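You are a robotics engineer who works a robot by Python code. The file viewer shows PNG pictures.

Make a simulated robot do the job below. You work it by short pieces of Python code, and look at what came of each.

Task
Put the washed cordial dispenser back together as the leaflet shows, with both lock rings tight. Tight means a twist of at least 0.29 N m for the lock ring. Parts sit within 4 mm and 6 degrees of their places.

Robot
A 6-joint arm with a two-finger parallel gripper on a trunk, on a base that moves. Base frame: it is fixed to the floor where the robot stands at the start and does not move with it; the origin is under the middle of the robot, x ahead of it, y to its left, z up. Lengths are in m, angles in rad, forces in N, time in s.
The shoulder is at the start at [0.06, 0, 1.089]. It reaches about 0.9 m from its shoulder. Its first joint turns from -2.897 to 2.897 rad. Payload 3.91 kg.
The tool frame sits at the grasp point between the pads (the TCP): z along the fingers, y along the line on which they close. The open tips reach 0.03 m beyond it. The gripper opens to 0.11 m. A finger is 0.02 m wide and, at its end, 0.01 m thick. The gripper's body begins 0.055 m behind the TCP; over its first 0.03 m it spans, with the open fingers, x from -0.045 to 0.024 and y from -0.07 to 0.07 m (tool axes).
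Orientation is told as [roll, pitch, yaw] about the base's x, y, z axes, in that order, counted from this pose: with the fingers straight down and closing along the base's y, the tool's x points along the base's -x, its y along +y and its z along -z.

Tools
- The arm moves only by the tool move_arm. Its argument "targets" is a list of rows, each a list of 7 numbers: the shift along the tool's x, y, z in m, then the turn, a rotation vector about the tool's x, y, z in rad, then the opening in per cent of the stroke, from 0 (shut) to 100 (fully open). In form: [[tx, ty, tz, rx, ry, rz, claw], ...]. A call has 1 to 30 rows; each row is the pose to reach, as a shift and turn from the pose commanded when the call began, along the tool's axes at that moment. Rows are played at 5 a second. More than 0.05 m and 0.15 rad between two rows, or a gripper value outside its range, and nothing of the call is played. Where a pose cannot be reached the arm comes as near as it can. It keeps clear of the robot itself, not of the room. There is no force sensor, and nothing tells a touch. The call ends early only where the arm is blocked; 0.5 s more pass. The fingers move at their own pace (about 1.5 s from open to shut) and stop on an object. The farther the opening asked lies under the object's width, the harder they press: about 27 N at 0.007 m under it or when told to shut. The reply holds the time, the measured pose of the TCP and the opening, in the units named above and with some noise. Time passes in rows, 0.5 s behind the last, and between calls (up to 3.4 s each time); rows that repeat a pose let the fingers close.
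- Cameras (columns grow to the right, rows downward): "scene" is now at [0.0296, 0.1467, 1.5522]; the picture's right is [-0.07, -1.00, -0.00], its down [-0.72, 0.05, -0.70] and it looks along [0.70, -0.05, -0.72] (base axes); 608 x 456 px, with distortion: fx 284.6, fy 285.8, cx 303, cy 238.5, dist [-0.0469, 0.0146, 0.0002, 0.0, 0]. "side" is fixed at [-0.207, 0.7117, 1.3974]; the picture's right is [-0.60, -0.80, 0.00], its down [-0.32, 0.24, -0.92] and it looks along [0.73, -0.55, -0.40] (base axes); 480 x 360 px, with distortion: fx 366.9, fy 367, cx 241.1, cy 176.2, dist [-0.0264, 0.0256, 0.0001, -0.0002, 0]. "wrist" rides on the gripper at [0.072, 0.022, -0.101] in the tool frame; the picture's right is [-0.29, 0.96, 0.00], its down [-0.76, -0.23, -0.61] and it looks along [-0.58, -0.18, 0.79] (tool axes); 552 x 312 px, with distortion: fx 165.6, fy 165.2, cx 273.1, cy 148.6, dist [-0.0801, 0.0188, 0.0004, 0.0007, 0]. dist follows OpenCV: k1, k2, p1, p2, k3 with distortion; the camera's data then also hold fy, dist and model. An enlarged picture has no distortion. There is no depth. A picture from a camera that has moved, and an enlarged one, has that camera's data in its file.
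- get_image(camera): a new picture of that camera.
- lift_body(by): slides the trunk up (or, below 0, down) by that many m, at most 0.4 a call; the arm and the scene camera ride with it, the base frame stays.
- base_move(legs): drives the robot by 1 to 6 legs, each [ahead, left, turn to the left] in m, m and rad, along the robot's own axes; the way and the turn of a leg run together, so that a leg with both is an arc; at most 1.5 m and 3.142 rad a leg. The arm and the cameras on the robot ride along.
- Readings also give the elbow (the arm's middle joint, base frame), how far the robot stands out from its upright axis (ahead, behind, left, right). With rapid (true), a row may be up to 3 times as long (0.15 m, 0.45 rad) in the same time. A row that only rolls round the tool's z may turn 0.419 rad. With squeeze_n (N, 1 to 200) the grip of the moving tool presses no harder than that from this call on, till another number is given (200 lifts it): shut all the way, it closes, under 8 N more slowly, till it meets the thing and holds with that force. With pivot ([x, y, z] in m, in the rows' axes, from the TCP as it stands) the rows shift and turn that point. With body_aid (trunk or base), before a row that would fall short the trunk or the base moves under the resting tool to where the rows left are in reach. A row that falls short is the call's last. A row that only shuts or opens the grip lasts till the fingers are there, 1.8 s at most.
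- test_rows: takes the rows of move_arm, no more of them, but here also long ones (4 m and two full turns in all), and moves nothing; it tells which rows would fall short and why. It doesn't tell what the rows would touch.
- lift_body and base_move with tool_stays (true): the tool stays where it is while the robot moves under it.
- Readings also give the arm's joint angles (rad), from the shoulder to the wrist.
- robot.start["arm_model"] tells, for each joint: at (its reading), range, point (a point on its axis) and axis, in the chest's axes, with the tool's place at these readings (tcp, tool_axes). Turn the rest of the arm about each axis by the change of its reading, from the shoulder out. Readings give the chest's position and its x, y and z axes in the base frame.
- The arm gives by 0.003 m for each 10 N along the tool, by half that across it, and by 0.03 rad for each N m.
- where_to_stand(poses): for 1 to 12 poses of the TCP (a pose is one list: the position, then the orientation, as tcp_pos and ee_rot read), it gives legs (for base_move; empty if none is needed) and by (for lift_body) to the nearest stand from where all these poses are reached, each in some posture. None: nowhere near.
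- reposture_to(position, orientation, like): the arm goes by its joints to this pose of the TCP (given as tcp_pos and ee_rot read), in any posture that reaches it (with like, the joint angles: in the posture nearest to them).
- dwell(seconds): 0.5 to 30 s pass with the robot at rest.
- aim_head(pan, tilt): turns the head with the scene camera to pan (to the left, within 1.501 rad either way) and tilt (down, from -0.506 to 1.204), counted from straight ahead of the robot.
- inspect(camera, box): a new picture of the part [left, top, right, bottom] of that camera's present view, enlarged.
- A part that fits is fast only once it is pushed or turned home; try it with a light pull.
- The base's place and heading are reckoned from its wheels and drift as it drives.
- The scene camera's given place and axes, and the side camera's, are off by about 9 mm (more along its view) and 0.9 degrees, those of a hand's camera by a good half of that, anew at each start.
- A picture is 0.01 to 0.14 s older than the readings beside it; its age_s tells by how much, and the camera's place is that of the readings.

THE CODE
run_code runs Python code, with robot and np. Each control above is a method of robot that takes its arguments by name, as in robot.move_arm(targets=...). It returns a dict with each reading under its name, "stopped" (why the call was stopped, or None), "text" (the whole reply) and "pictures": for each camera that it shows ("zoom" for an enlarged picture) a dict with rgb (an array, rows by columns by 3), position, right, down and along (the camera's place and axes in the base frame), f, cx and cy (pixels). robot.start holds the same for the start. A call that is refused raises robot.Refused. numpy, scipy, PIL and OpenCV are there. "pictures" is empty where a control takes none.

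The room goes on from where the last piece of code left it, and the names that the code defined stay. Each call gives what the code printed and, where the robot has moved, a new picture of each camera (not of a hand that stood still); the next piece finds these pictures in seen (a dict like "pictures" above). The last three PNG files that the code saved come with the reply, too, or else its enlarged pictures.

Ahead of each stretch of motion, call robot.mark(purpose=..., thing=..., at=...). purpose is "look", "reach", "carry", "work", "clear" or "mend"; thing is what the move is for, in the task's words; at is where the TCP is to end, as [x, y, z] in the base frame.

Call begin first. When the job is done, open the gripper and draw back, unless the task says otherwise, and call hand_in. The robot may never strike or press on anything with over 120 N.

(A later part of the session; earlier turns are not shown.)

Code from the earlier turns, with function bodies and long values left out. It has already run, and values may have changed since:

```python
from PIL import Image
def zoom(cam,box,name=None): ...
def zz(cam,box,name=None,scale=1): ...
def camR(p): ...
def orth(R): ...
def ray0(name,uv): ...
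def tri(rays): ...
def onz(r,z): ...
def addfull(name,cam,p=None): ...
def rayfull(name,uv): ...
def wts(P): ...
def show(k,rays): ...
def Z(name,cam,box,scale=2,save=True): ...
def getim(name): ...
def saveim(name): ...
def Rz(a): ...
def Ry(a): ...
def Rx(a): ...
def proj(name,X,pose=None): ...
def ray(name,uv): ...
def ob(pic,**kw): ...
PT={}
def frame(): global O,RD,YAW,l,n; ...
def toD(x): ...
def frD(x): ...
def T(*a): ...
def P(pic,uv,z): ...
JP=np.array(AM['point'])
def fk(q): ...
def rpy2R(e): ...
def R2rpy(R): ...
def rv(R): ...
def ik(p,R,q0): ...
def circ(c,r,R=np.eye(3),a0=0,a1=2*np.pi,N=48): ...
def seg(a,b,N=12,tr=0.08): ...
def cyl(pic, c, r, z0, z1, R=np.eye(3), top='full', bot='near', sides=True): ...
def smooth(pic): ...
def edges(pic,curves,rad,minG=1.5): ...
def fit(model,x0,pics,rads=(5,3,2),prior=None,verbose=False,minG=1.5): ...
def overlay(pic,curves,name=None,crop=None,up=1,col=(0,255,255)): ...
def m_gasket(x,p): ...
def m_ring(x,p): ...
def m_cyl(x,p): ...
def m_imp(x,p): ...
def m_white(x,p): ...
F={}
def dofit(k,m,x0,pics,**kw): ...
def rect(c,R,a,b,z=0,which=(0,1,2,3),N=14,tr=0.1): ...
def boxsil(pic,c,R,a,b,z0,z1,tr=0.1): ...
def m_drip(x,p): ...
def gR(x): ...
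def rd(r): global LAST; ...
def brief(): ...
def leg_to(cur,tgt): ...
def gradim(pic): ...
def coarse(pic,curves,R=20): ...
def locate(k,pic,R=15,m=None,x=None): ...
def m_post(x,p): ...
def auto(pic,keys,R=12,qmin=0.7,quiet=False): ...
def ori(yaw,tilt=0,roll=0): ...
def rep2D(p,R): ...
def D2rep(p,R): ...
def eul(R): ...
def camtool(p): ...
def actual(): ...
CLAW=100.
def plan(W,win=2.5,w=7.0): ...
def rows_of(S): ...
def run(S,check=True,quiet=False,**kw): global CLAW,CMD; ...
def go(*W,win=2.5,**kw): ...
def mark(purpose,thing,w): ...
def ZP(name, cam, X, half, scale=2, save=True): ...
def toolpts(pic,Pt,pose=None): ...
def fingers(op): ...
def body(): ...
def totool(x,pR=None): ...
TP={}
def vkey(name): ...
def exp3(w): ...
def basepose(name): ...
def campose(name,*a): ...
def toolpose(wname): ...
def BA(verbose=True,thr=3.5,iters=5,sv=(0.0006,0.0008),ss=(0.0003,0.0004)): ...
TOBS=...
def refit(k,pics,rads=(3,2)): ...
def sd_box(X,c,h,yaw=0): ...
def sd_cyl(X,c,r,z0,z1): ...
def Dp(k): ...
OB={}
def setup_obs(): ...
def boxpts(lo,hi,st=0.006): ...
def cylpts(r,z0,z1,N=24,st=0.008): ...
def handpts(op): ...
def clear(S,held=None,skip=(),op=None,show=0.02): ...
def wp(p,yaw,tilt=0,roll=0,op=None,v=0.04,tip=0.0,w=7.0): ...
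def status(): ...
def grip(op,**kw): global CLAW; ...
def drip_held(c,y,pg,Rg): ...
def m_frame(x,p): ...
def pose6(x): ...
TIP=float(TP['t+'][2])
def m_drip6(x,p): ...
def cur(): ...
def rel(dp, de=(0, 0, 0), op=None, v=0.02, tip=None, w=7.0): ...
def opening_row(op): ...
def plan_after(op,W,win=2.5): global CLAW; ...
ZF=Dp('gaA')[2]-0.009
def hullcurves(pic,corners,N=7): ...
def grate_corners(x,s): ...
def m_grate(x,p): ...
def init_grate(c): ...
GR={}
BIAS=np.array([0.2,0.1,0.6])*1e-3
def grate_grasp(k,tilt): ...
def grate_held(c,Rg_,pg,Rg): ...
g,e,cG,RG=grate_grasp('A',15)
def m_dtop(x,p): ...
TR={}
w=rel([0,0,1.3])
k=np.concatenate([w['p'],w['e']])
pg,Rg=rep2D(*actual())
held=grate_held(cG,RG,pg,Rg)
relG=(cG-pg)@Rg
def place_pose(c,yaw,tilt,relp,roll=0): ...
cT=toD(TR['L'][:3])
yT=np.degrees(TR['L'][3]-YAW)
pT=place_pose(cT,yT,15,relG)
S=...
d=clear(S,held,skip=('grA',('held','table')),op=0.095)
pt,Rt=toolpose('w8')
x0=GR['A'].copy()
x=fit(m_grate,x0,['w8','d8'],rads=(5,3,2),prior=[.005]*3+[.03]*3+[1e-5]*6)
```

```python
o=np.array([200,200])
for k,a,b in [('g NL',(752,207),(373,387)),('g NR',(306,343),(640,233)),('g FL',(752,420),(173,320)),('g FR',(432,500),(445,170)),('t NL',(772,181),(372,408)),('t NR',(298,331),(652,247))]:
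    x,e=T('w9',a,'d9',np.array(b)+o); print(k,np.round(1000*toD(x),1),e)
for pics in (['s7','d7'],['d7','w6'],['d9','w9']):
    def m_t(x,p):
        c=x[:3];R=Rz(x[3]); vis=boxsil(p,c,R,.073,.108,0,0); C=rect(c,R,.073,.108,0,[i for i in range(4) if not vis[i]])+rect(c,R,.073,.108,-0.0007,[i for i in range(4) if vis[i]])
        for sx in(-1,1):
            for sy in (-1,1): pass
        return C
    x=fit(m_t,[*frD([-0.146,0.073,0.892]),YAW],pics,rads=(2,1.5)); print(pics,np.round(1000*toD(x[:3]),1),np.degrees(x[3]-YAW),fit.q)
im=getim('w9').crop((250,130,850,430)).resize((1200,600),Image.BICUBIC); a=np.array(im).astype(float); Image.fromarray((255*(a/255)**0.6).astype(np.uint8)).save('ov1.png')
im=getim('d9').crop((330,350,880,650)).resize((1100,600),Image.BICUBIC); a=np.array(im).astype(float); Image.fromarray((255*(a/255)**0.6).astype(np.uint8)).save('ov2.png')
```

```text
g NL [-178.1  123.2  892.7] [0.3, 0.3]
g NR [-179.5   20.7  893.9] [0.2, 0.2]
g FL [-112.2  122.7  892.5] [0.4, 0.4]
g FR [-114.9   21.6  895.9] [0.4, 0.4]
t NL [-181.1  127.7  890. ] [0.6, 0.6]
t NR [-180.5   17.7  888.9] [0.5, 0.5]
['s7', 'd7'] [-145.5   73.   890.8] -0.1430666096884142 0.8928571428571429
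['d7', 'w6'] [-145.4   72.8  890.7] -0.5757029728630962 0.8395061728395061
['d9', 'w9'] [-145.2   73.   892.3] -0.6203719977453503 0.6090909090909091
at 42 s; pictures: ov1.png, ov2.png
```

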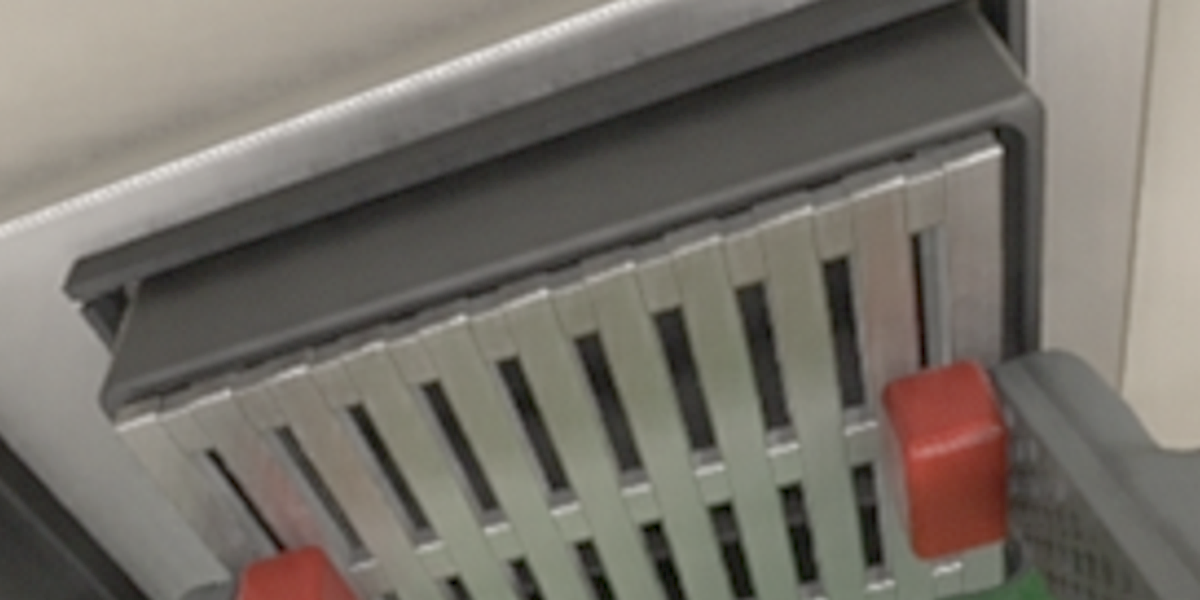

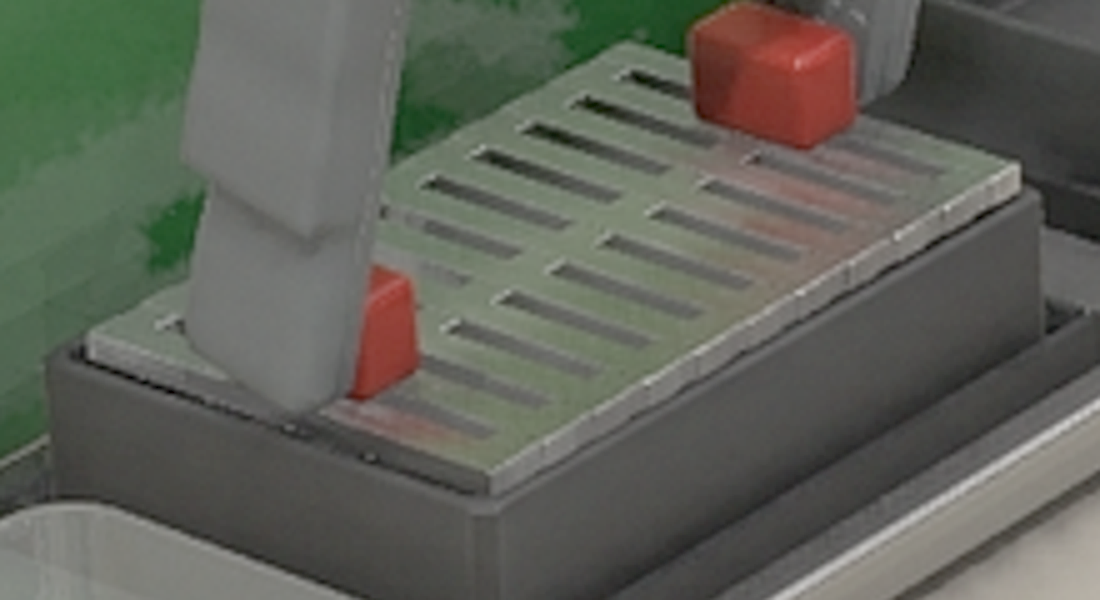

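```python
mark('mend','grate',rel([0.5,1.1,0]))
go(rel([0.3,0.9,5.5],v=0.004),rel([0.5,1.1,4.0],v=0.001),rel([0.5,1.1,0],v=0.002),win=1.0)
Z('w10','wrist',[130,20,450,210],2.2,save=False); ZP('d10','side',cT+[0,0,.01],48,2.5,save=False)
def gam(pic,crop,up,name,g=0.6):
    im=getim(pic).crop(crop); im=im.resize((int(im.width*up),int(im.height*up)),Image.BICUBIC); a=np.array(im).astype(float); Image.fromarray((255*(a/255)**g).astype(np.uint8)).save(name+'.png')
gam('w10',(250,130,850,530),1.6,'ov1'); gam('d10',(330,350,880,650),1.8,'ov2')
```

```text
t 43.0 stop None tipD [-144.4   74.3  894.6] eul [-0.52 14.45  0.03] cam-cmd [ 0.7 -0.2  1. ] read-cmd [ 0.  -0.2  2.2] deg [ 0.03 -0.05 -0.35] open 0.0953 q [-0.255, 1.192, 0.0, 0.885, -0.086, 0.82, 0.307] trunk 0.003
at 43 s; pictures: scene, wrist, side, ov1.png, ov2.png
```

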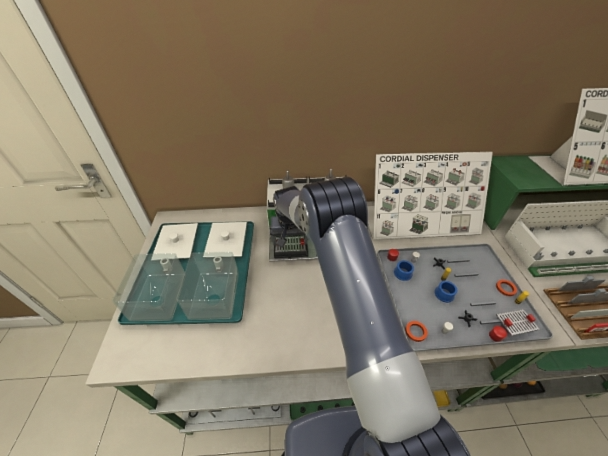

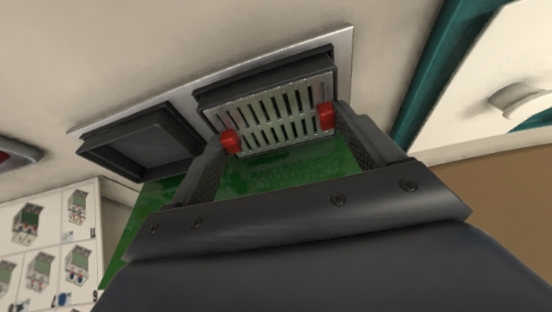

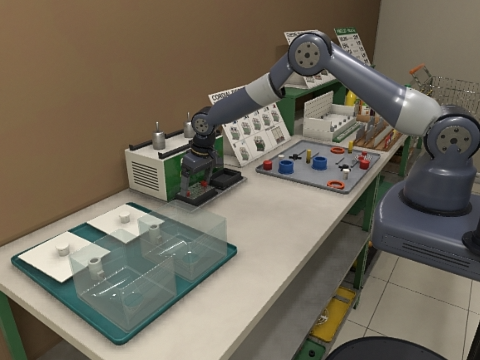

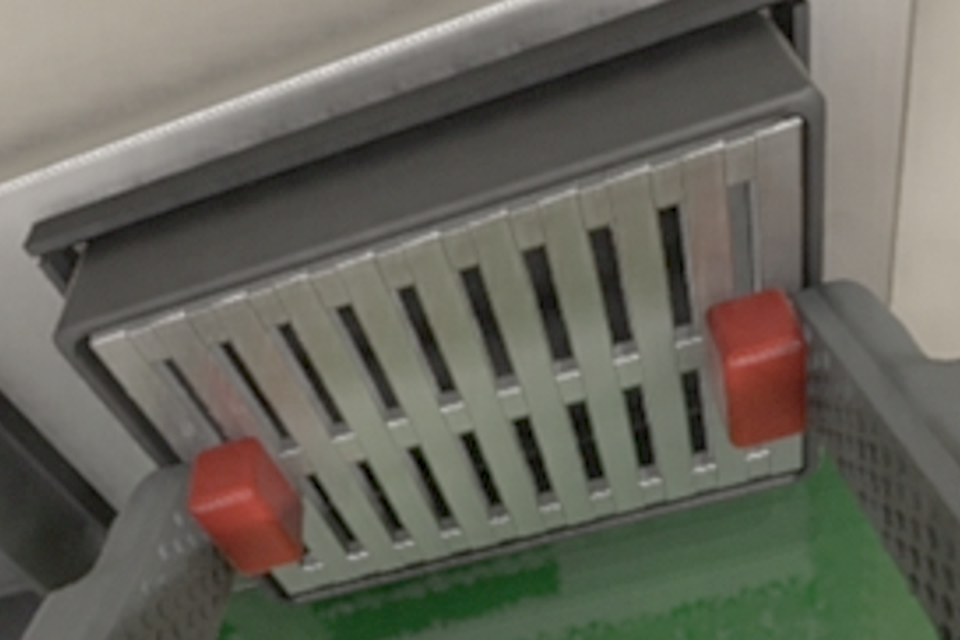

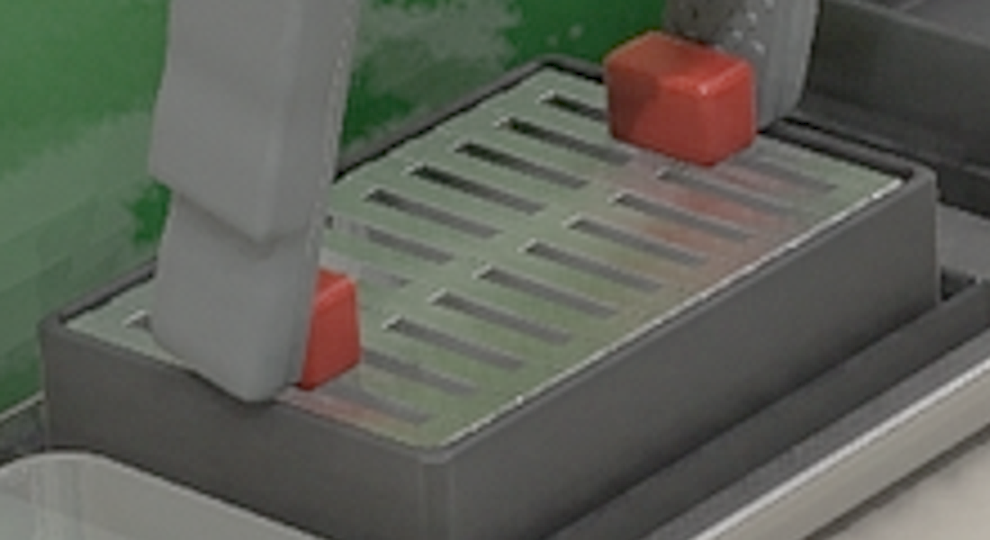

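```python
del OB['grA']; OB['trayL']=lambda X:np.minimum(sd_box(X,[-0.1455,0.073,0.879],[.0365,.054,.0125]),sd_box(X,[-0.1455,0.073,0.897],[.01,.0475,.007]))
OB['trayrim']=lambda X:np.maximum(np.abs(sd_box(X*[1,1,0],[-0.354,-0.437,0],[0.174,0.2075,1],0.6))-0.0015,X[:,2]-(ZF+0.012))
g,e,cG,RG=grate_grasp('B',12); g=g+[0,0,0.0005]; print(g,e)
S=plan_after(107,[rel([0,0,45],v=0.03),wp([-0.27,-0.16,0.965],3,14,tip=TIP),wp(g+[0.0,0,0.085],*e,tip=TIP),wp(g+RG[:,2]*0.03,*e,tip=TIP,v=0.03),wp(g,*e,tip=TIP,v=0.010)])
d=clear(S,skip=('grB','trayL'))
mark('reach','grate',wp(g,*e,tip=TIP))
assert d>0.002 and run(S)
pg,Rg=grip(0); assert 0.088<LAST['opening']<0.098
held=grate_held(cG,RG,pg,Rg); relG=(cG-pg)@Rg; print(relG); relG[1]=0
cT=np.array([-0.1465,-0.0727,0.8905]); yT=0.1; pT=place_pose(cT,yT,12,relG)
S=plan([wp(g+RG[:,2]*0.025,*e,tip=TIP,v=0.015),wp(g+[0.0,0,0.085],*e,tip=TIP),wp(pT+[-0.05,-0.08,0.07],yT,12),wp(pT+[0,0,0.035],yT,12),wp(pT+[0,0,0.008],yT,12,v=0.007)])
d=clear(S,held,skip=('grB',('held','table')),op=0.095)
mark('carry','grate',wp(pT,yT,12)); assert d>0.002 and run(S)
Z('w11','wrist',[130,20,450,210],2.2,save=False); ZP('d11','side',cT+[0,0,.01],40,2.5,save=False)
pt,Rt=toolpose('w11'); x0=GR['A'].copy(); x0[:3]=pt+Rt@relG; x0[3:6]=[YAW,0,0]; x0[6:8]=[.0657,.1017]; m_grate.tag='B11'
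x=fit(m_grate,x0,['w11','d11'],rads=(4,2,1.5),prior=[.005]*3+[.03]*3+[1e-5]*6); print('grate',np.round(1000*toD(x[:3]),1),np.degrees(x[3:6]-[YAW,0,0]),fit.q,'pred',np.round(1000*toD(x0[:3]),1))
xt=fit(m_t,[*frD(cT),YAW],['w11','d11','d7','s7'],rads=(2,1.5)); print('tray',np.round(1000*toD(xt[:3]),1),np.degrees(xt[3]-YAW),fit.q)
overlay('w11',m_grate(x,'w11')+m_t(xt,'w11'),'ov1',crop=(250,100,850,530),up=1.7); overlay('d11',m_grate(x,'d11')+m_t(xt,'d11'),'ov2',crop=(200,200,1200,750))
```

```text
[-0.4731 -0.575   0.8715] [ 7.2342 11.8775  6.7545]
rows 28 near: {'fing-table': (np.float64(4.1), 27), 'fing-trayrim': (np.float64(3.9), 27), 'fing-reB': (np.float64(10.2), 27)}
t 49.9 stop None tipD [-473.1 -572.9  871.4] eul [ 7.04 11.74  6.95] cam-cmd [0.2 2.2 0.5] read-cmd [ 0.2  2.1 -0. ] deg [ 0.17  0.16 -0.15] open 0.1072 q [1.087, 1.21, 0.0, 0.929, 0.269, 1.061, -1.368] trunk 0.003
t 51.3 stop None tipD [-472.8 -572.7  872.7] eul [ 7.04 11.76  7.11] cam-cmd [0.6 2.2 1.8] read-cmd [0.5 1.7 0.5] deg [ 0.33  0.16 -0.12] open 0.095 q [1.087, 1.211, 0.0, 0.923, 0.267, 1.066, -1.365] trunk 0.003
[ 0.002  -0.0024  0.0327]
rows 25 near: {'fing-table': (np.float64(6.4), 0), 'fing-trayrim': (np.float64(9.4), 0), 'fing-reB': (np.float64(16.0), 0), 'fing-trayR': (np.float64(10.5), 24), 'held-trayrim': (np.float64(10.7), 0), 'held-piB': (np.float64(18.0), 3), 'held-trayR': (np.float64(2.5), 24)}
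t 57.5 stop None tipD [-146.3  -74.   904.7] eul [-0.29 11.76 -0.21] cam-cmd [-0.1 -1.1  0.2] read-cmd [ 0.7 -1.1  0.9] deg [-0.2   0.24 -0.43] open 0.095 q [-0.009, 1.143, 0.0, 0.944, -0.005, 0.846, 0.01] trunk 0.003
grate [-146.2  -74.1  898.3] [-0.682  -0.6538 -1.8009] 0.7700729927007299 pred [-147.   -74.1  898.1]
tray [-146.   -74.   890.6] -0.25509587552258806 0.7777777777777778
at 58 s; pictures: scene, wrist, side, ov1.png, ov2.png
```

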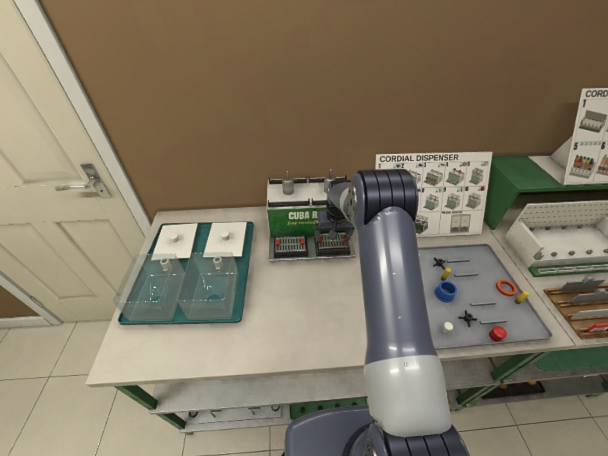

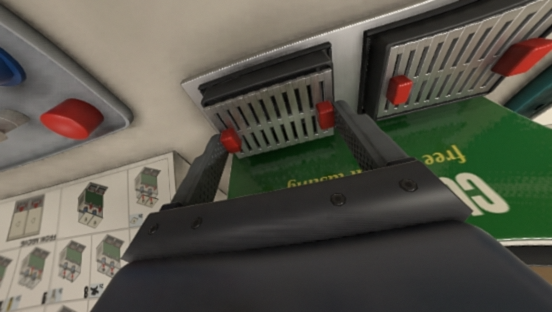

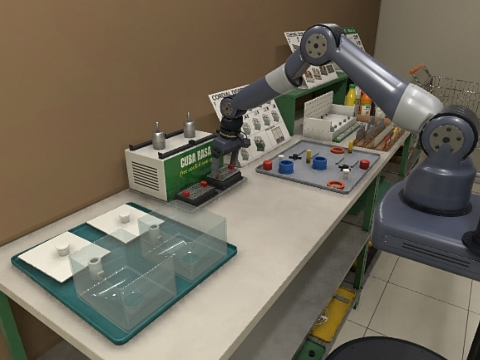

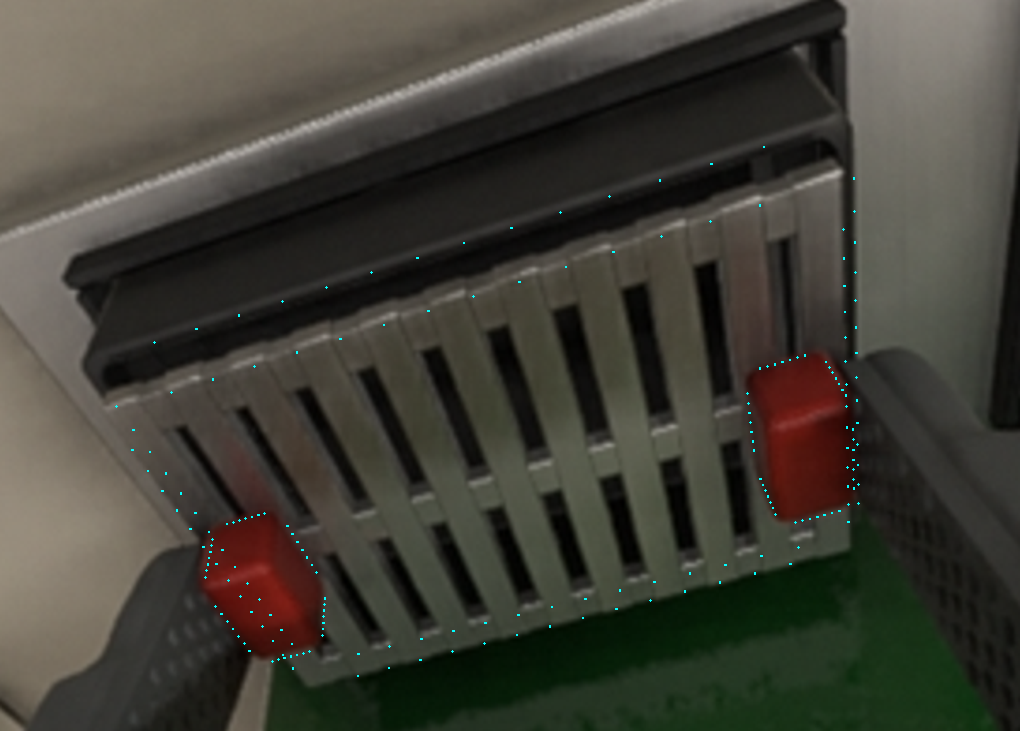

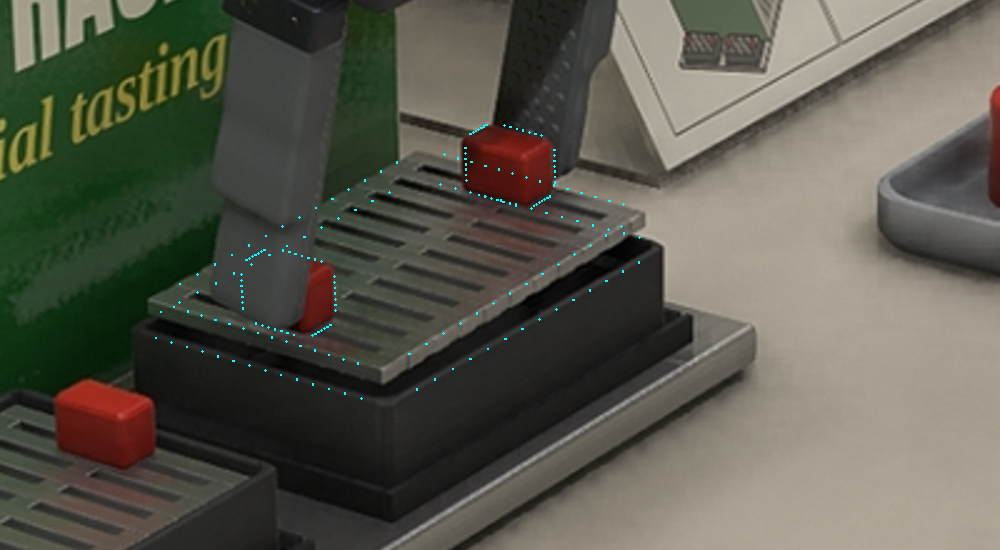

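```python
for k,a,b in [('g NL',(744,201),(384,371)),('g NR',(312.4,337.6),(645,213)),('g FL',(750.6,422.4),(148,300)),('g FR',(432.4,504),(418,152)),('t NL',(750,164.7),(384,404)),('t NR',(298.8,313),(664,246))]:
    x,e=T('w11',a,'d11',np.array(b)+o); print(k,np.round(1000*toD(x),1),e)
for pics in (['s7','d7'],['d7','w9'],['d9','w10']):
    xt=fit(m_t,[*frD(cT),YAW],pics,rads=(2,1.5)); print(pics,np.round(1000*toD(xt[:3]),1),np.degrees(xt[3]-YAW),fit.q)
print(locate('frR','w11',R=0)[0]-proj('w11',F['frR'][1][:3]))
```

```text
g NL [-179.2  -23.   896.3] [0.2, 0.2]
g NR [-180.6 -123.3  899.6] [0.5, 0.5]
g FL [-112.3  -23.2  896.9] [0.2, 0.2]
g FR [-112.4 -125.7  898.7] [0.2, 0.2]
t NL [-182.5  -19.5  890.1] [1.0, 1.0]
t NR [-182.8 -127.9  890.1] [0.5, 0.5]
['s7', 'd7'] [-146.7  -72.7  891.4] -0.1246012447597303 0.8125
['d7', 'w9'] [-145.9  -73.2  891.1] -0.008319518528647749 0.8791208791208791
['d9', 'w10'] [-147.   -71.9  891.5] 0.31727792260492566 0.8426966292134831
[-3.0664 -2.1274]
at 58 s; pictures: none, as the robot has not moved
```

```python
go(rel([-0.3,-0.2,-3.6],(0.3,0,0),v=0.002),rel([-0.3,0.6,-4.2],(0.4,0,0.3),v=0.001),rel([-0.3,0.4,-9.3],(0.4,-0.2,1.4),v=0.002),win=1.0)
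Z('w12','wrist',[130,20,450,210],2.2,save=False); ZP('d12','side',cT+[0,0.03,.01],48,2.5,save=False)
gam('w12',(250,130,850,530),1.6,'ov1'); gam('d12',(100,250,1100,750),1.1,'ov2')
```

```text
t 58.9 stop None tipD [-146.7  -72.6  895.6] eul [ 0.44 11.49  1.07] cam-cmd [-0.1 -0.1  0.4] read-cmd [-0.7 -0.4  0.9] deg [-0.33  0.3  -0.13] open 0.095 q [-0.002, 1.161, 0.0, 0.939, 0.031, 0.838, -0.031] trunk 0.003
at 59 s; pictures: scene, wrist, side, ov1.png, ov2.png
```

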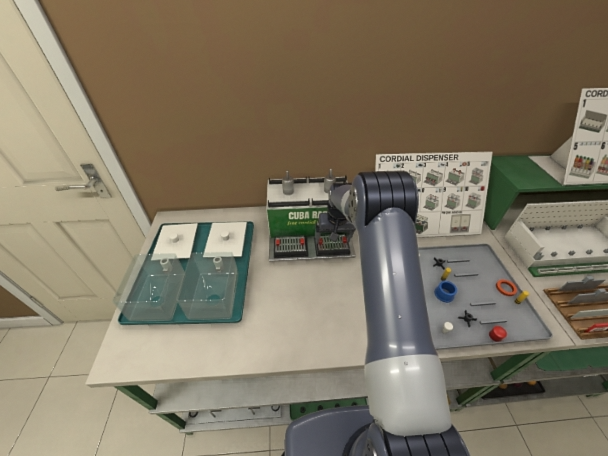

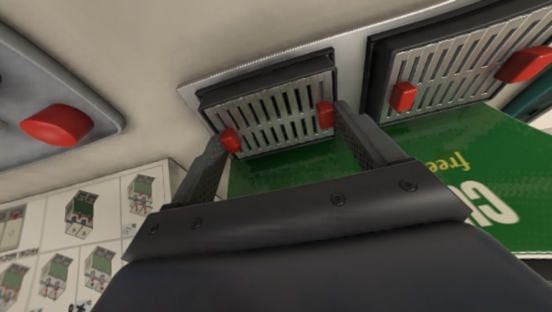

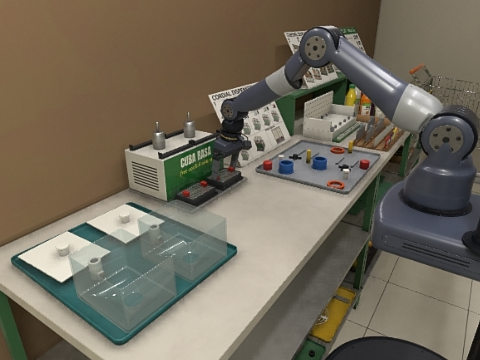

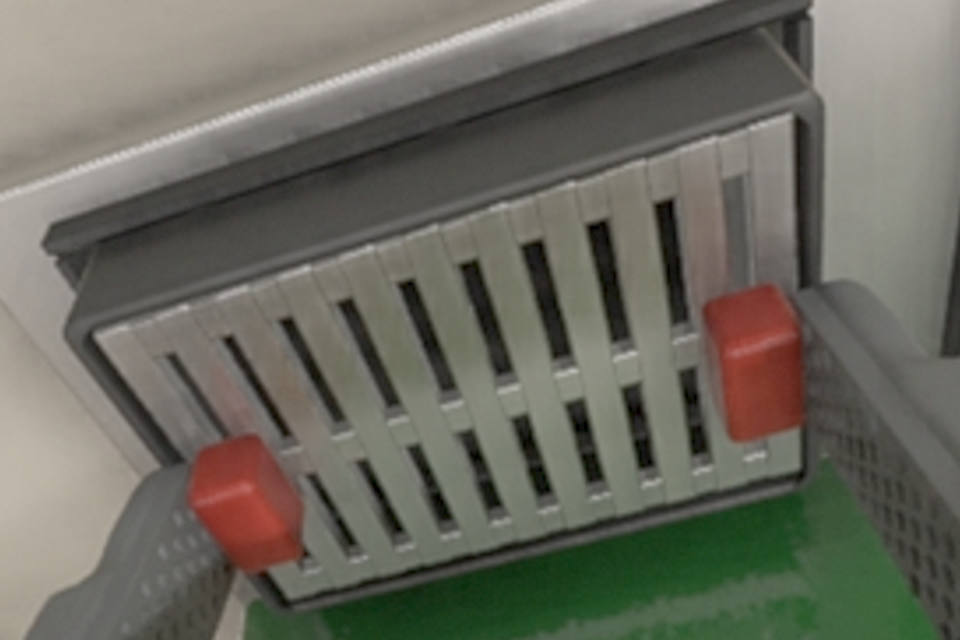

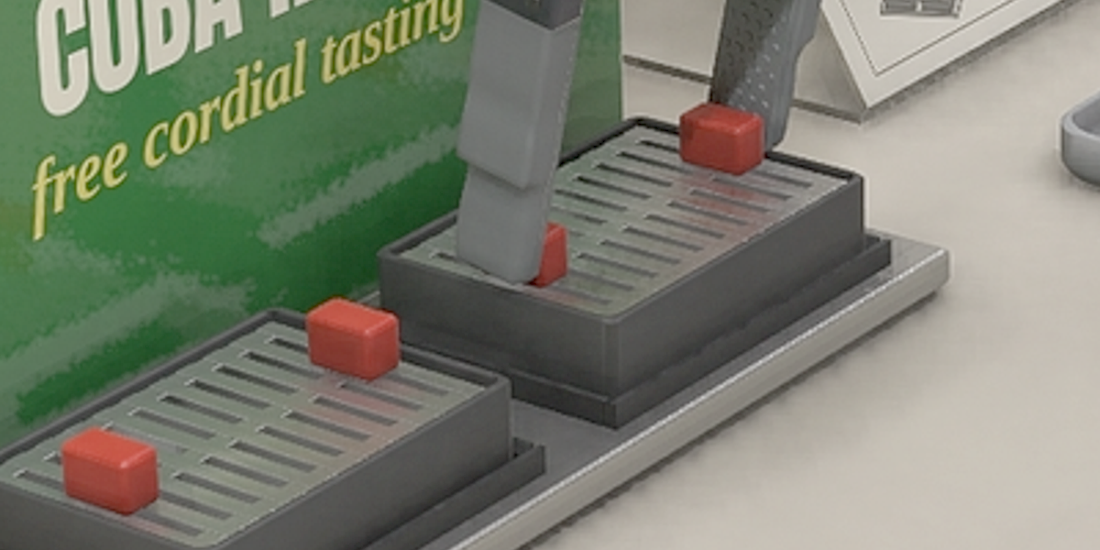

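```python
def shoulderD():
    Cx=orth(np.array(LAST['chest axes']).T); return rep2D(np.array(LAST['chest position'])+Cx@JP[1],np.eye(3))[0]
SH=shoulderD(); print('shoulder',SH)
def wristdist(p,e,sh=None): return np.linalg.norm(np.asarray(p)-ori(*e)[:,2]*0.205-(SH if sh is None else sh))
def static_clear(w,op,skip=(),held=None):
    H=handpts(op); R=ori(*w['e']); best=(9,None)
    if held is not None: H['held']=held
    for hn,X in H.items():
        W=w['p']+BIAS+X@R.T
        for on,sd in OB.items():
            if on in skip or (hn,on) in skip: continue
            d=sd(W).min()
            if d<best[0]: best=(d,hn+'-'+on)
    return round(best[0]*1000,1),best[1]
OB.pop('grB',None); OB['trayR']=lambda X:np.minimum(sd_box(X,[-0.1465,-0.073,0.879],[.0365,.054,.0125]),sd_box(X,[-0.1465,-0.073,0.897],[.01,.0475,.007]))
def corner_tip(c,yaw,tilt,fwd=0.0015):
    # tip centre so that the pad's low corner lies at height c[2], fwd short of c
    f=Rz(np.radians(yaw))[:,0]; t=np.radians(tilt); return np.asarray(c)+f*(0.0097*np.cos(t)-fwd)+[0,0,0.0097*np.sin(t)]
for k,tilt in (('gaB',35),('gaA',38)):
    c=Dp(k); c[2]=ZF+0.0015; print(k,c)
    for yaw in range(-135,-40,8):
        w=wp(corner_tip(c,yaw,tilt),yaw,tilt,tip=TIP); print('  ',yaw,static_clear(w,0.064,skip=('table',k)),round(wristdist(w['p'],w['e']),3))
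for v,yaw,tilt in ((-0.0728,0,35),(0.0728,10,38),(0.0728,10,36)):
    w=wp(corner_tip([0,v,1.093],yaw,tilt),yaw,tilt,tip=TIP); print(v,tilt,wristdist(w['p'],w['e']))
print([np.round(1000*Dp(k),1) for k in ('poL','poR')],toD(PT['shL']))
```

```text
shoulder [-0.7904 -0.0752  1.1464]
gaB [-0.3552 -0.6089  0.8589]
   -135 (np.float64(-1.5), 'fing-trayrim') 0.694
   -127 (np.float64(-0.5), 'fing-trayrim') 0.676
   -119 (np.float64(0.8), 'fing-trayrim') 0.659
   -111 (np.float64(4.0), 'fing-piB') 0.642
   -103 (np.float64(0.2), 'fing-piB') 0.626
   -95 (np.float64(1.0), 'fing-piB') 0.612
   -87 (np.float64(0.2), 'fing-piB') 0.599
   -79 (np.float64(-1.9), 'fing-piB') 0.588
   -71 (np.float64(-2.9), 'fing-piB') 0.579
   -63 (np.float64(-4.7), 'fing-piB') 0.573
   -55 (np.float64(-6.6), 'fing-piB') 0.57
   -47 (np.float64(-6.0), 'fing-piB') 0.57
gaA [-0.4773 -0.2677  0.8589]
   -135 (np.float64(-1.0), 'fing-trayrim') 0.432
   -127 (np.float64(1.9), 'fing-trayrim') 0.416
   -119 (np.float64(4.6), 'fing-trayrim') 0.399
   -111 (np.float64(6.7), 'fing-trayrim') 0.381
   -103 (np.float64(6.8), 'fing-trayrim') 0.363
   -95 (np.float64(7.8), 'fing-trayrim') 0.344
   -87 (np.float64(8.3), 'fing-trayrim') 0.326
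   -79 (np.float64(7.1), 'fing-trayrim') 0.309
   -71 (np.float64(6.7), 'fing-trayrim') 0.293
   -63 (np.float64(5.1), 'fing-trayrim') 0.279
   -55 (np.float64(2.1), 'fing-trayrim') 0.268
   -47 (np.float64(0.3), 'fing-trayrim') 0.259
-0.0728 35 0.6787248764792514
0.0728 38 0.6809632265830705
0.0728 36 0.6883980253693085
[array([   0.3,   73.1, 1002.4]), array([   0.1,  -72.8, 1002.4])] [0.0003 0.0729 1.087 ]
at 59 s; pictures: none, as the robot has not moved
```

```python
def jointpath(S):
    Cx=orth(np.array(LAST['chest axes']).T); cp=np.array(LAST['chest position']); q=np.array(LAST['joint angles']); Qs=[q]; er=0
    for k,cl in S:
        p,R=D2rep(k[:3],ori(*k[3:])); q,e=ik(Cx.T@(p-cp),Cx.T@R,q); Qs.append(q); er=max(er,e)
    Qs=np.array(Qs); print('joint min',np.round(Qs.min(0),2),'max',np.round(Qs.max(0),2),'step',np.round(np.abs(np.diff(Qs,axis=0)).max(0),2),'err',round(er,4)); return er
c=Dp('gaA'); c[2]=ZF+0.0015; yA=-85; g=corner_tip(c,yA,38)
S=plan_after(107,[rel([0,0,40],v=0.03),wp([-0.30,-0.13,0.965],-30,25,tip=TIP,op=68),wp(g+[0.01,0.0,0.06],yA,38,tip=TIP),wp(g+[0,0,0.016],yA,38,tip=TIP,v=0.012)])
d=clear(S,skip=('trayR',)); er=jointpath(S)
mark('reach','gasket',wp(g,yA,38,tip=TIP))
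assert d>0.003 and er<1e-4 and run(S)
Z('w13','wrist',[140,20,460,200],2.2); ZP('d13','side',g+[0,0,.04],48,2.5)
auto('w13',['gaA','whB','imB','reB','riB','piB'],R=12)
```

```text
rows 22 near: {'fing-table': (np.float64(16.7), 21), 'fing-trayrim': (np.float64(6.7), 21), 'fing-gaA': (np.float64(9.4), 21)}
joint min [-0.    0.67  0.    0.94 -1.57  0.38 -0.04] max [0.18 1.16 0.   2.04 0.04 0.85 2.8 ] step [0.03 0.09 0.   0.17 0.22 0.12 0.31] err 0.0
t 63.8 stop None tipD [-478.1 -275.6  881.5] eul [-84.96  37.98  -0.18] cam-cmd [-1.1 -1.7  1.3] read-cmd [-1.5 -1.1  1.1] deg [ 0.01  0.15 -0.07] open 0.0681 q [0.182, 0.892, 0.0, 2.037, -1.56, 0.635, 2.787] trunk 0.003
w13 [('gaA', [2.1, -4.7], 0.92), ('whB', [2.1, -4.4], 0.74), ('imB', [1.9, -0.8], 0.67), ('reB', [1.4, -0.4], 0.84), ('riB', [16.6, -7.7], 0.69), ('piB', [1.1, -1.1], 0.82)]
at 64 s; pictures: scene, wrist, side, w13.png, d13.png
```

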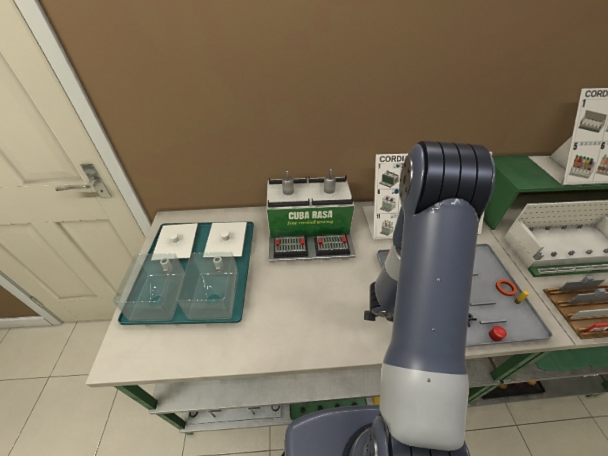

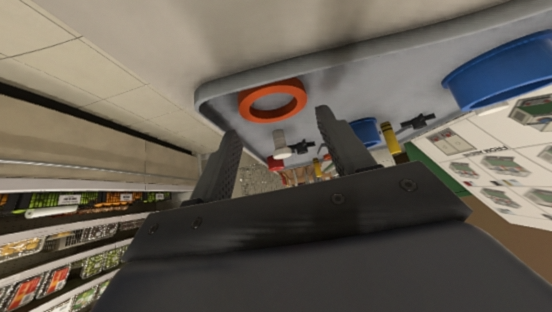

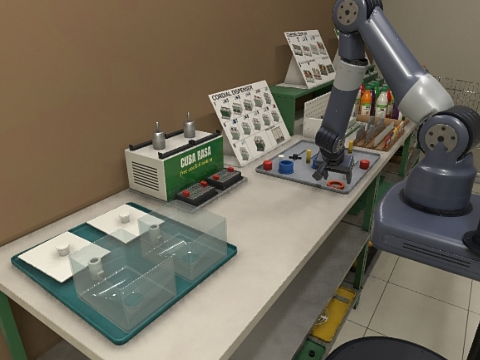

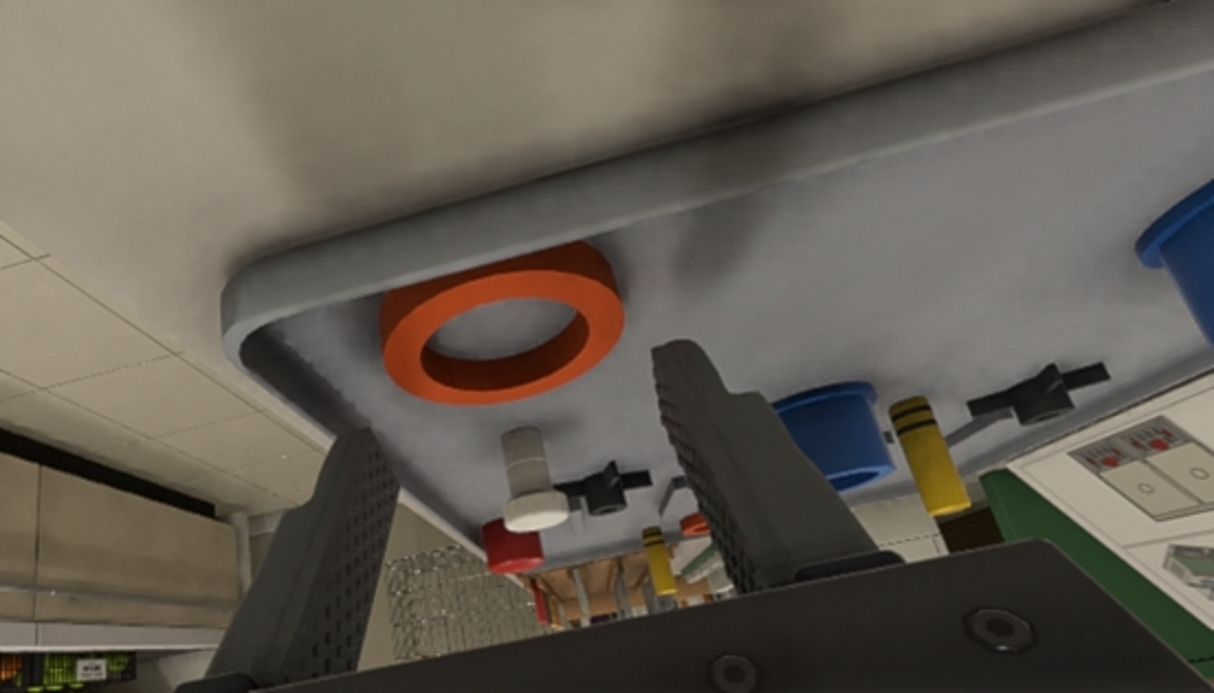

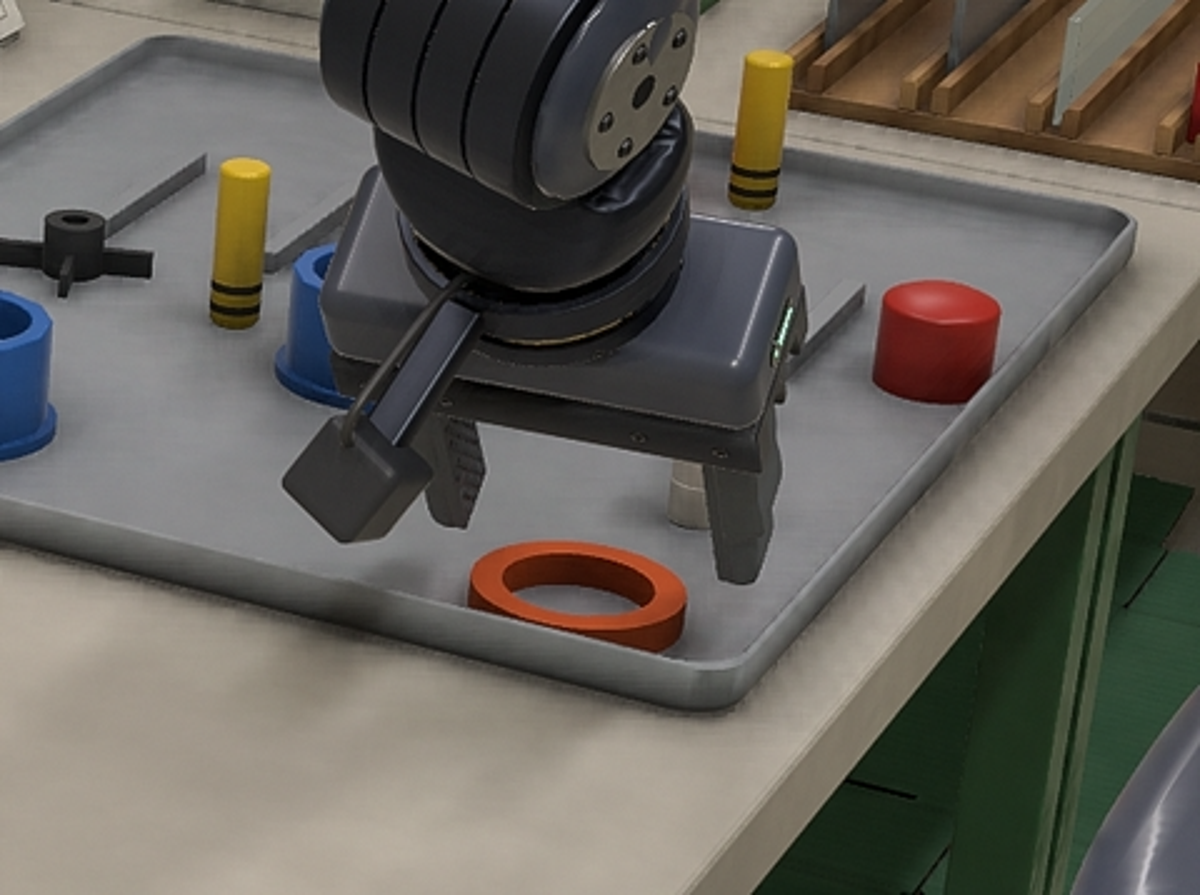

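```python
for k,uv in dict(s1=(720,453),s2=(640,438),s3=(446,403)).items(): TOBS.append(('d13',k,uv,'w13'))
auto('w13',['piA','imA'],R=6)
BA(); TIP=float(TP['t+'][2]); ZF=Dp('gaA')[2]-0.009; print(TIP,ZF,Dp('gaA'),Dp('poL'),toD(PT['shL'])); SH=shoulderD()
c=Dp('gaA'); c[2]=ZF+0.0010; g=corner_tip(c,yA,38)
go(wp(g+[0.0005,0.0008,0],yA,38,tip=TIP,v=0.006),win=1.5)
pg,Rg=grip(0); assert 0.052<LAST['opening']<0.060
Z('w14','wrist',[200,60,380,170],2.2,save=False)
def m_gas6(x,p,r0=.0285,r1=.0205,h=.009):
    R=Rx(x[3])@Ry(x[4]); return cyl(p,x[:3],r0,-h,0,R,sides=False)+[circ(x[:3],r1,R)]
x=fit(m_gas6,[*F['gaA'][1][:3],0,0],['w14'],rads=(6,3,2),prior=[.003,.003,.0005,.01,.01]); pt,Rt=toolpose('w14'); relp=(x[:3]-pt)@Rt; print('gasket',np.round(1000*toD(x[:3]),1),np.degrees(x[3:]),fit.q,'rel',np.round(1000*relp,1))
overlay('w14',m_gas6(x,'w14'),'ov1')
held=(cylpts(.0285,-.009,0)+toD(x[:3])-pg)@Rg
yP=10; pP=place_pose([Dp('poL')[0],Dp('poL')[1],1.0595+0.009+0.006],yP,38,relp)
S=plan([wp(g+[0,0,0.05],yA,38,tip=TIP,v=0.03),wp([-0.30,-0.08,1.07],-30,38),wp(pP+[-0.07,-0.012,0.035],yP,38),wp(pP+[-0.01,0,0.030],yP,38,v=0.03),wp(pP+[0,0,0.027],yP,38,v=0.01),wp(pP,yP,38,v=0.008)])
d=clear(S,held,skip=('gaA','table'),op=0.057); er=jointpath(S)
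```

```text
w13 [('piA', [3.0, -2.6], 0.85), ('imA', [4.2, -2.4], 0.67)]
scene [-2.1  1.7 -0.8  0.6 -3.8 -5.9] +- [1.1 1.4 1.4 1.2 1.3 1.1]
side [ 3.3  5.4 -2.  -5.5 -2.9  0.8] +- [1.7 1.6 1.8 0.8 1.4 0.9]
wrist [-2.9 -1.6  6.4  1.4  1.1  1.7] +- [0.2 1.1 0.9 1.2 1.3 1.2]
stands {1: [-0.7, 0.2, 6.0]} chi 140
  big w0_t whB [ 2.8 -2.9]
  big w2 m_drA [-2.1  3.3]
views [[0.2, -0.1, -0.0, -0.0, -0.1, -0.0], [1.3, 0.3, -0.3, -0.1, 0.3, 0.2], [-0.1, -0.2, 0.1, 0.1, 0.0, -0.1], [-0.4, -0.3, 0.1, -0.2, -0.1, -0.1]]
0.02724239016283579 0.8564109956848803 [-0.4773 -0.2677  0.8654] [0.0003 0.0731 1.0015] [0.0003 0.0729 1.0862]
t 65.3 stop None tipD [-478.4 -272.8  864.5] eul [-85.1   37.91  -0.13] cam-cmd [-1.8  0.3  1.7] read-cmd [-0.7 -1.   0.5] deg [ 0.08  0.11 -0.18] open 0.0681 q [0.175, 0.948, 0.0, 2.021, -1.607, 0.637, 2.855] trunk 0.003
t 66.2 stop None tipD [-478.5 -272.9  864.2] eul [-84.93  37.94  -0.31] cam-cmd [-1.9  0.3  1.4] read-cmd [-0.8 -0.9  0.3] deg [ 0.04  0.25 -0.12] open 0.0569 q [0.175, 0.948, 0.0, 2.019, -1.606, 0.637, 2.852] trunk 0.003
gasket [-478.9 -264.8  866.2] [-0.0342  0.1691] 0.8660714285714286 rel [ 5.1  0.2 20.8]
rows 25 near: {'fing-posts': (np.float64(11.7), 24), 'fing-trayrim': (np.float64(11.6), 0), 'held-posts': (np.float64(9.8), 18), 'held-trayrim': (np.float64(4.3), 1)}
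joint min [-0.19  0.53  0.    0.31 -1.61  0.47  0.02] max [ 0.18  1.25  0.    2.05 -0.01  0.94  2.85] step [0.06 0.1  0.   0.2  0.16 0.09 0.24] err 0.0
at 66 s; pictures: scene, wrist, side, ov1.png
```

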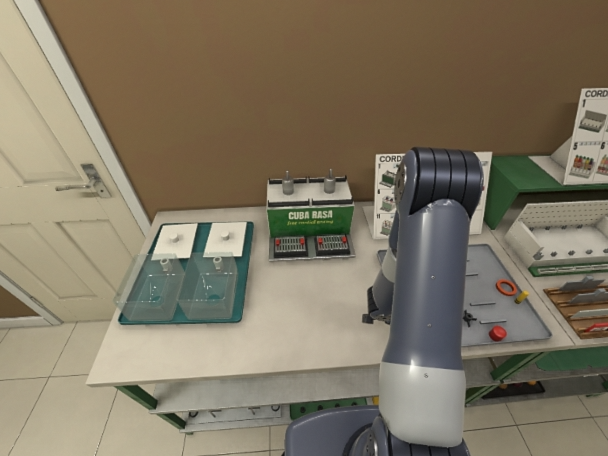

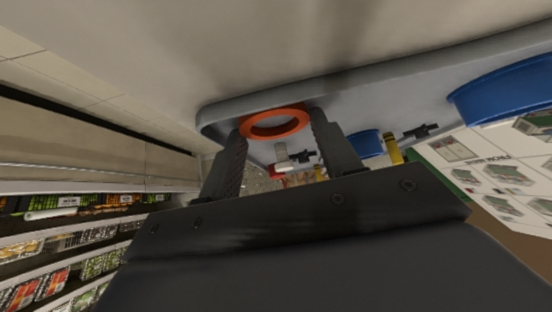

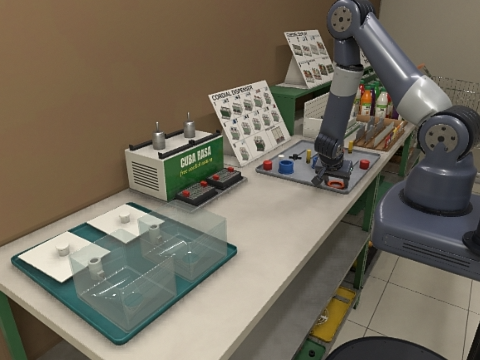

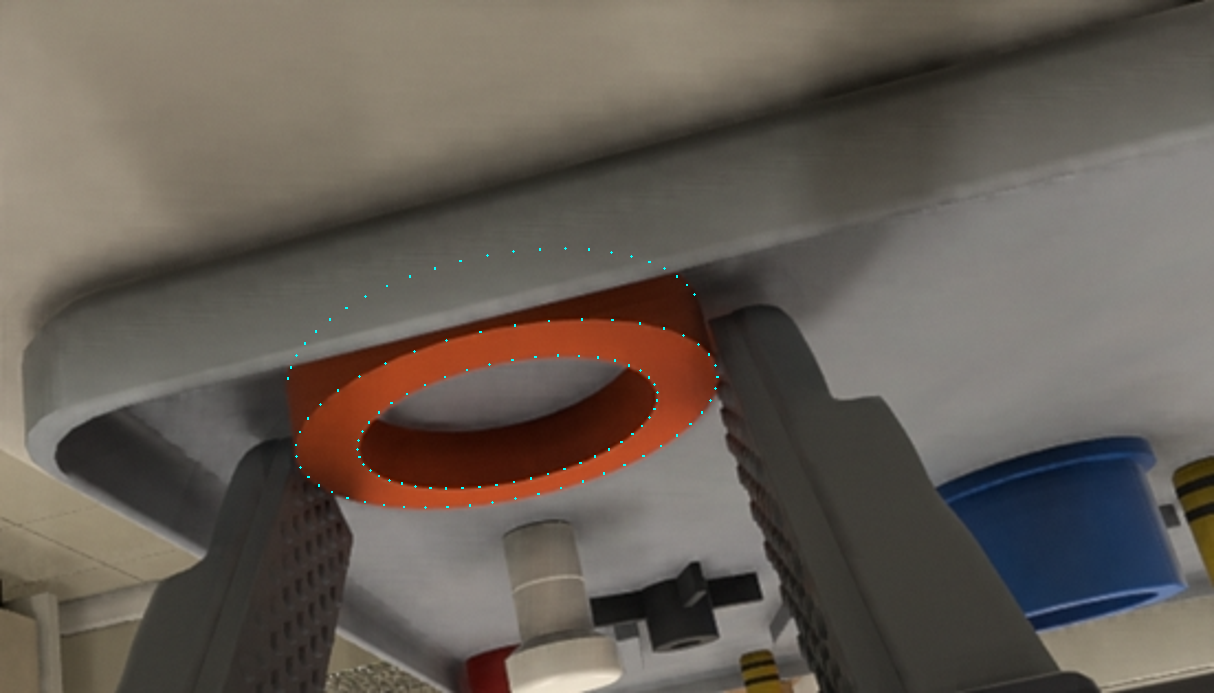

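```python
mark('carry','gasket',wp(pP-[0,0,0.063],yP,38)); assert run(S)
def look_post(tag,v,z=1.06,scene=True):
    Z('w'+tag,'wrist',[195,45,375,160],2.2,save=False); ZP('d'+tag,'side',[0,v,z],40,2.5,save=False)
    if scene: ZP('s'+tag,'scene',[0,v,z],51,2,save=False)
look_post('15',0.073)
pt,Rt=toolpose('w15'); c0=pt+Rt@relp
x=fit(m_gas6,[*c0,0,0],['w15','d15'],rads=(6,3,2)); print('gasket',np.round(1000*toD(x[:3]),1),np.degrees(x[3:]),fit.q,'pred',np.round(1000*toD(c0),1))
def m_post2(x,p): return cyl(p,[x[0],x[1],0],.0197,x[2],x[2]+0.05,top=None)
xp=fit(m_post2,F['poL'][1][:3],['w15','d15'],rads=(4,2),prior=[.003,.003,.001]); print('post',np.round(1000*toD(xp),1),fit.q)
overlay('w15',m_gas6(x,'w15')+m_post2(F['poL'][1],'w15'),'ov1'); overlay('d15',m_gas6(x,'d15')+m_post2(F['poL'][1],'d15'),'ov2'); overlay('s15',m_gas6(x,'s15')+m_post2(F['poL'][1],'s15'),'ov3',crop=(300,200,1000,750))
```

```text
t 71.6 stop None tipD [   9.5   75.  1073.4] eul [10.   38.09 -0.28] cam-cmd [1.4 1.  1.4] read-cmd [-1.  -0.1  0.6] deg [-0.2  -0.13 -0.17] open 0.0569 q [-0.192, 1.234, 0.0, 0.363, -0.014, 0.878, 0.019] trunk 0.003
gasket [   2.5   74.  1074.5] [ 0.2326 -1.4208] 0.5118483412322274 pred [   1.6   73.9 1075.3]
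post [   0.7   72.9 1001.2] 0.927710843373494
at 72 s; pictures: scene, wrist, side, ov1.png, ov2.png, ov3.png
```

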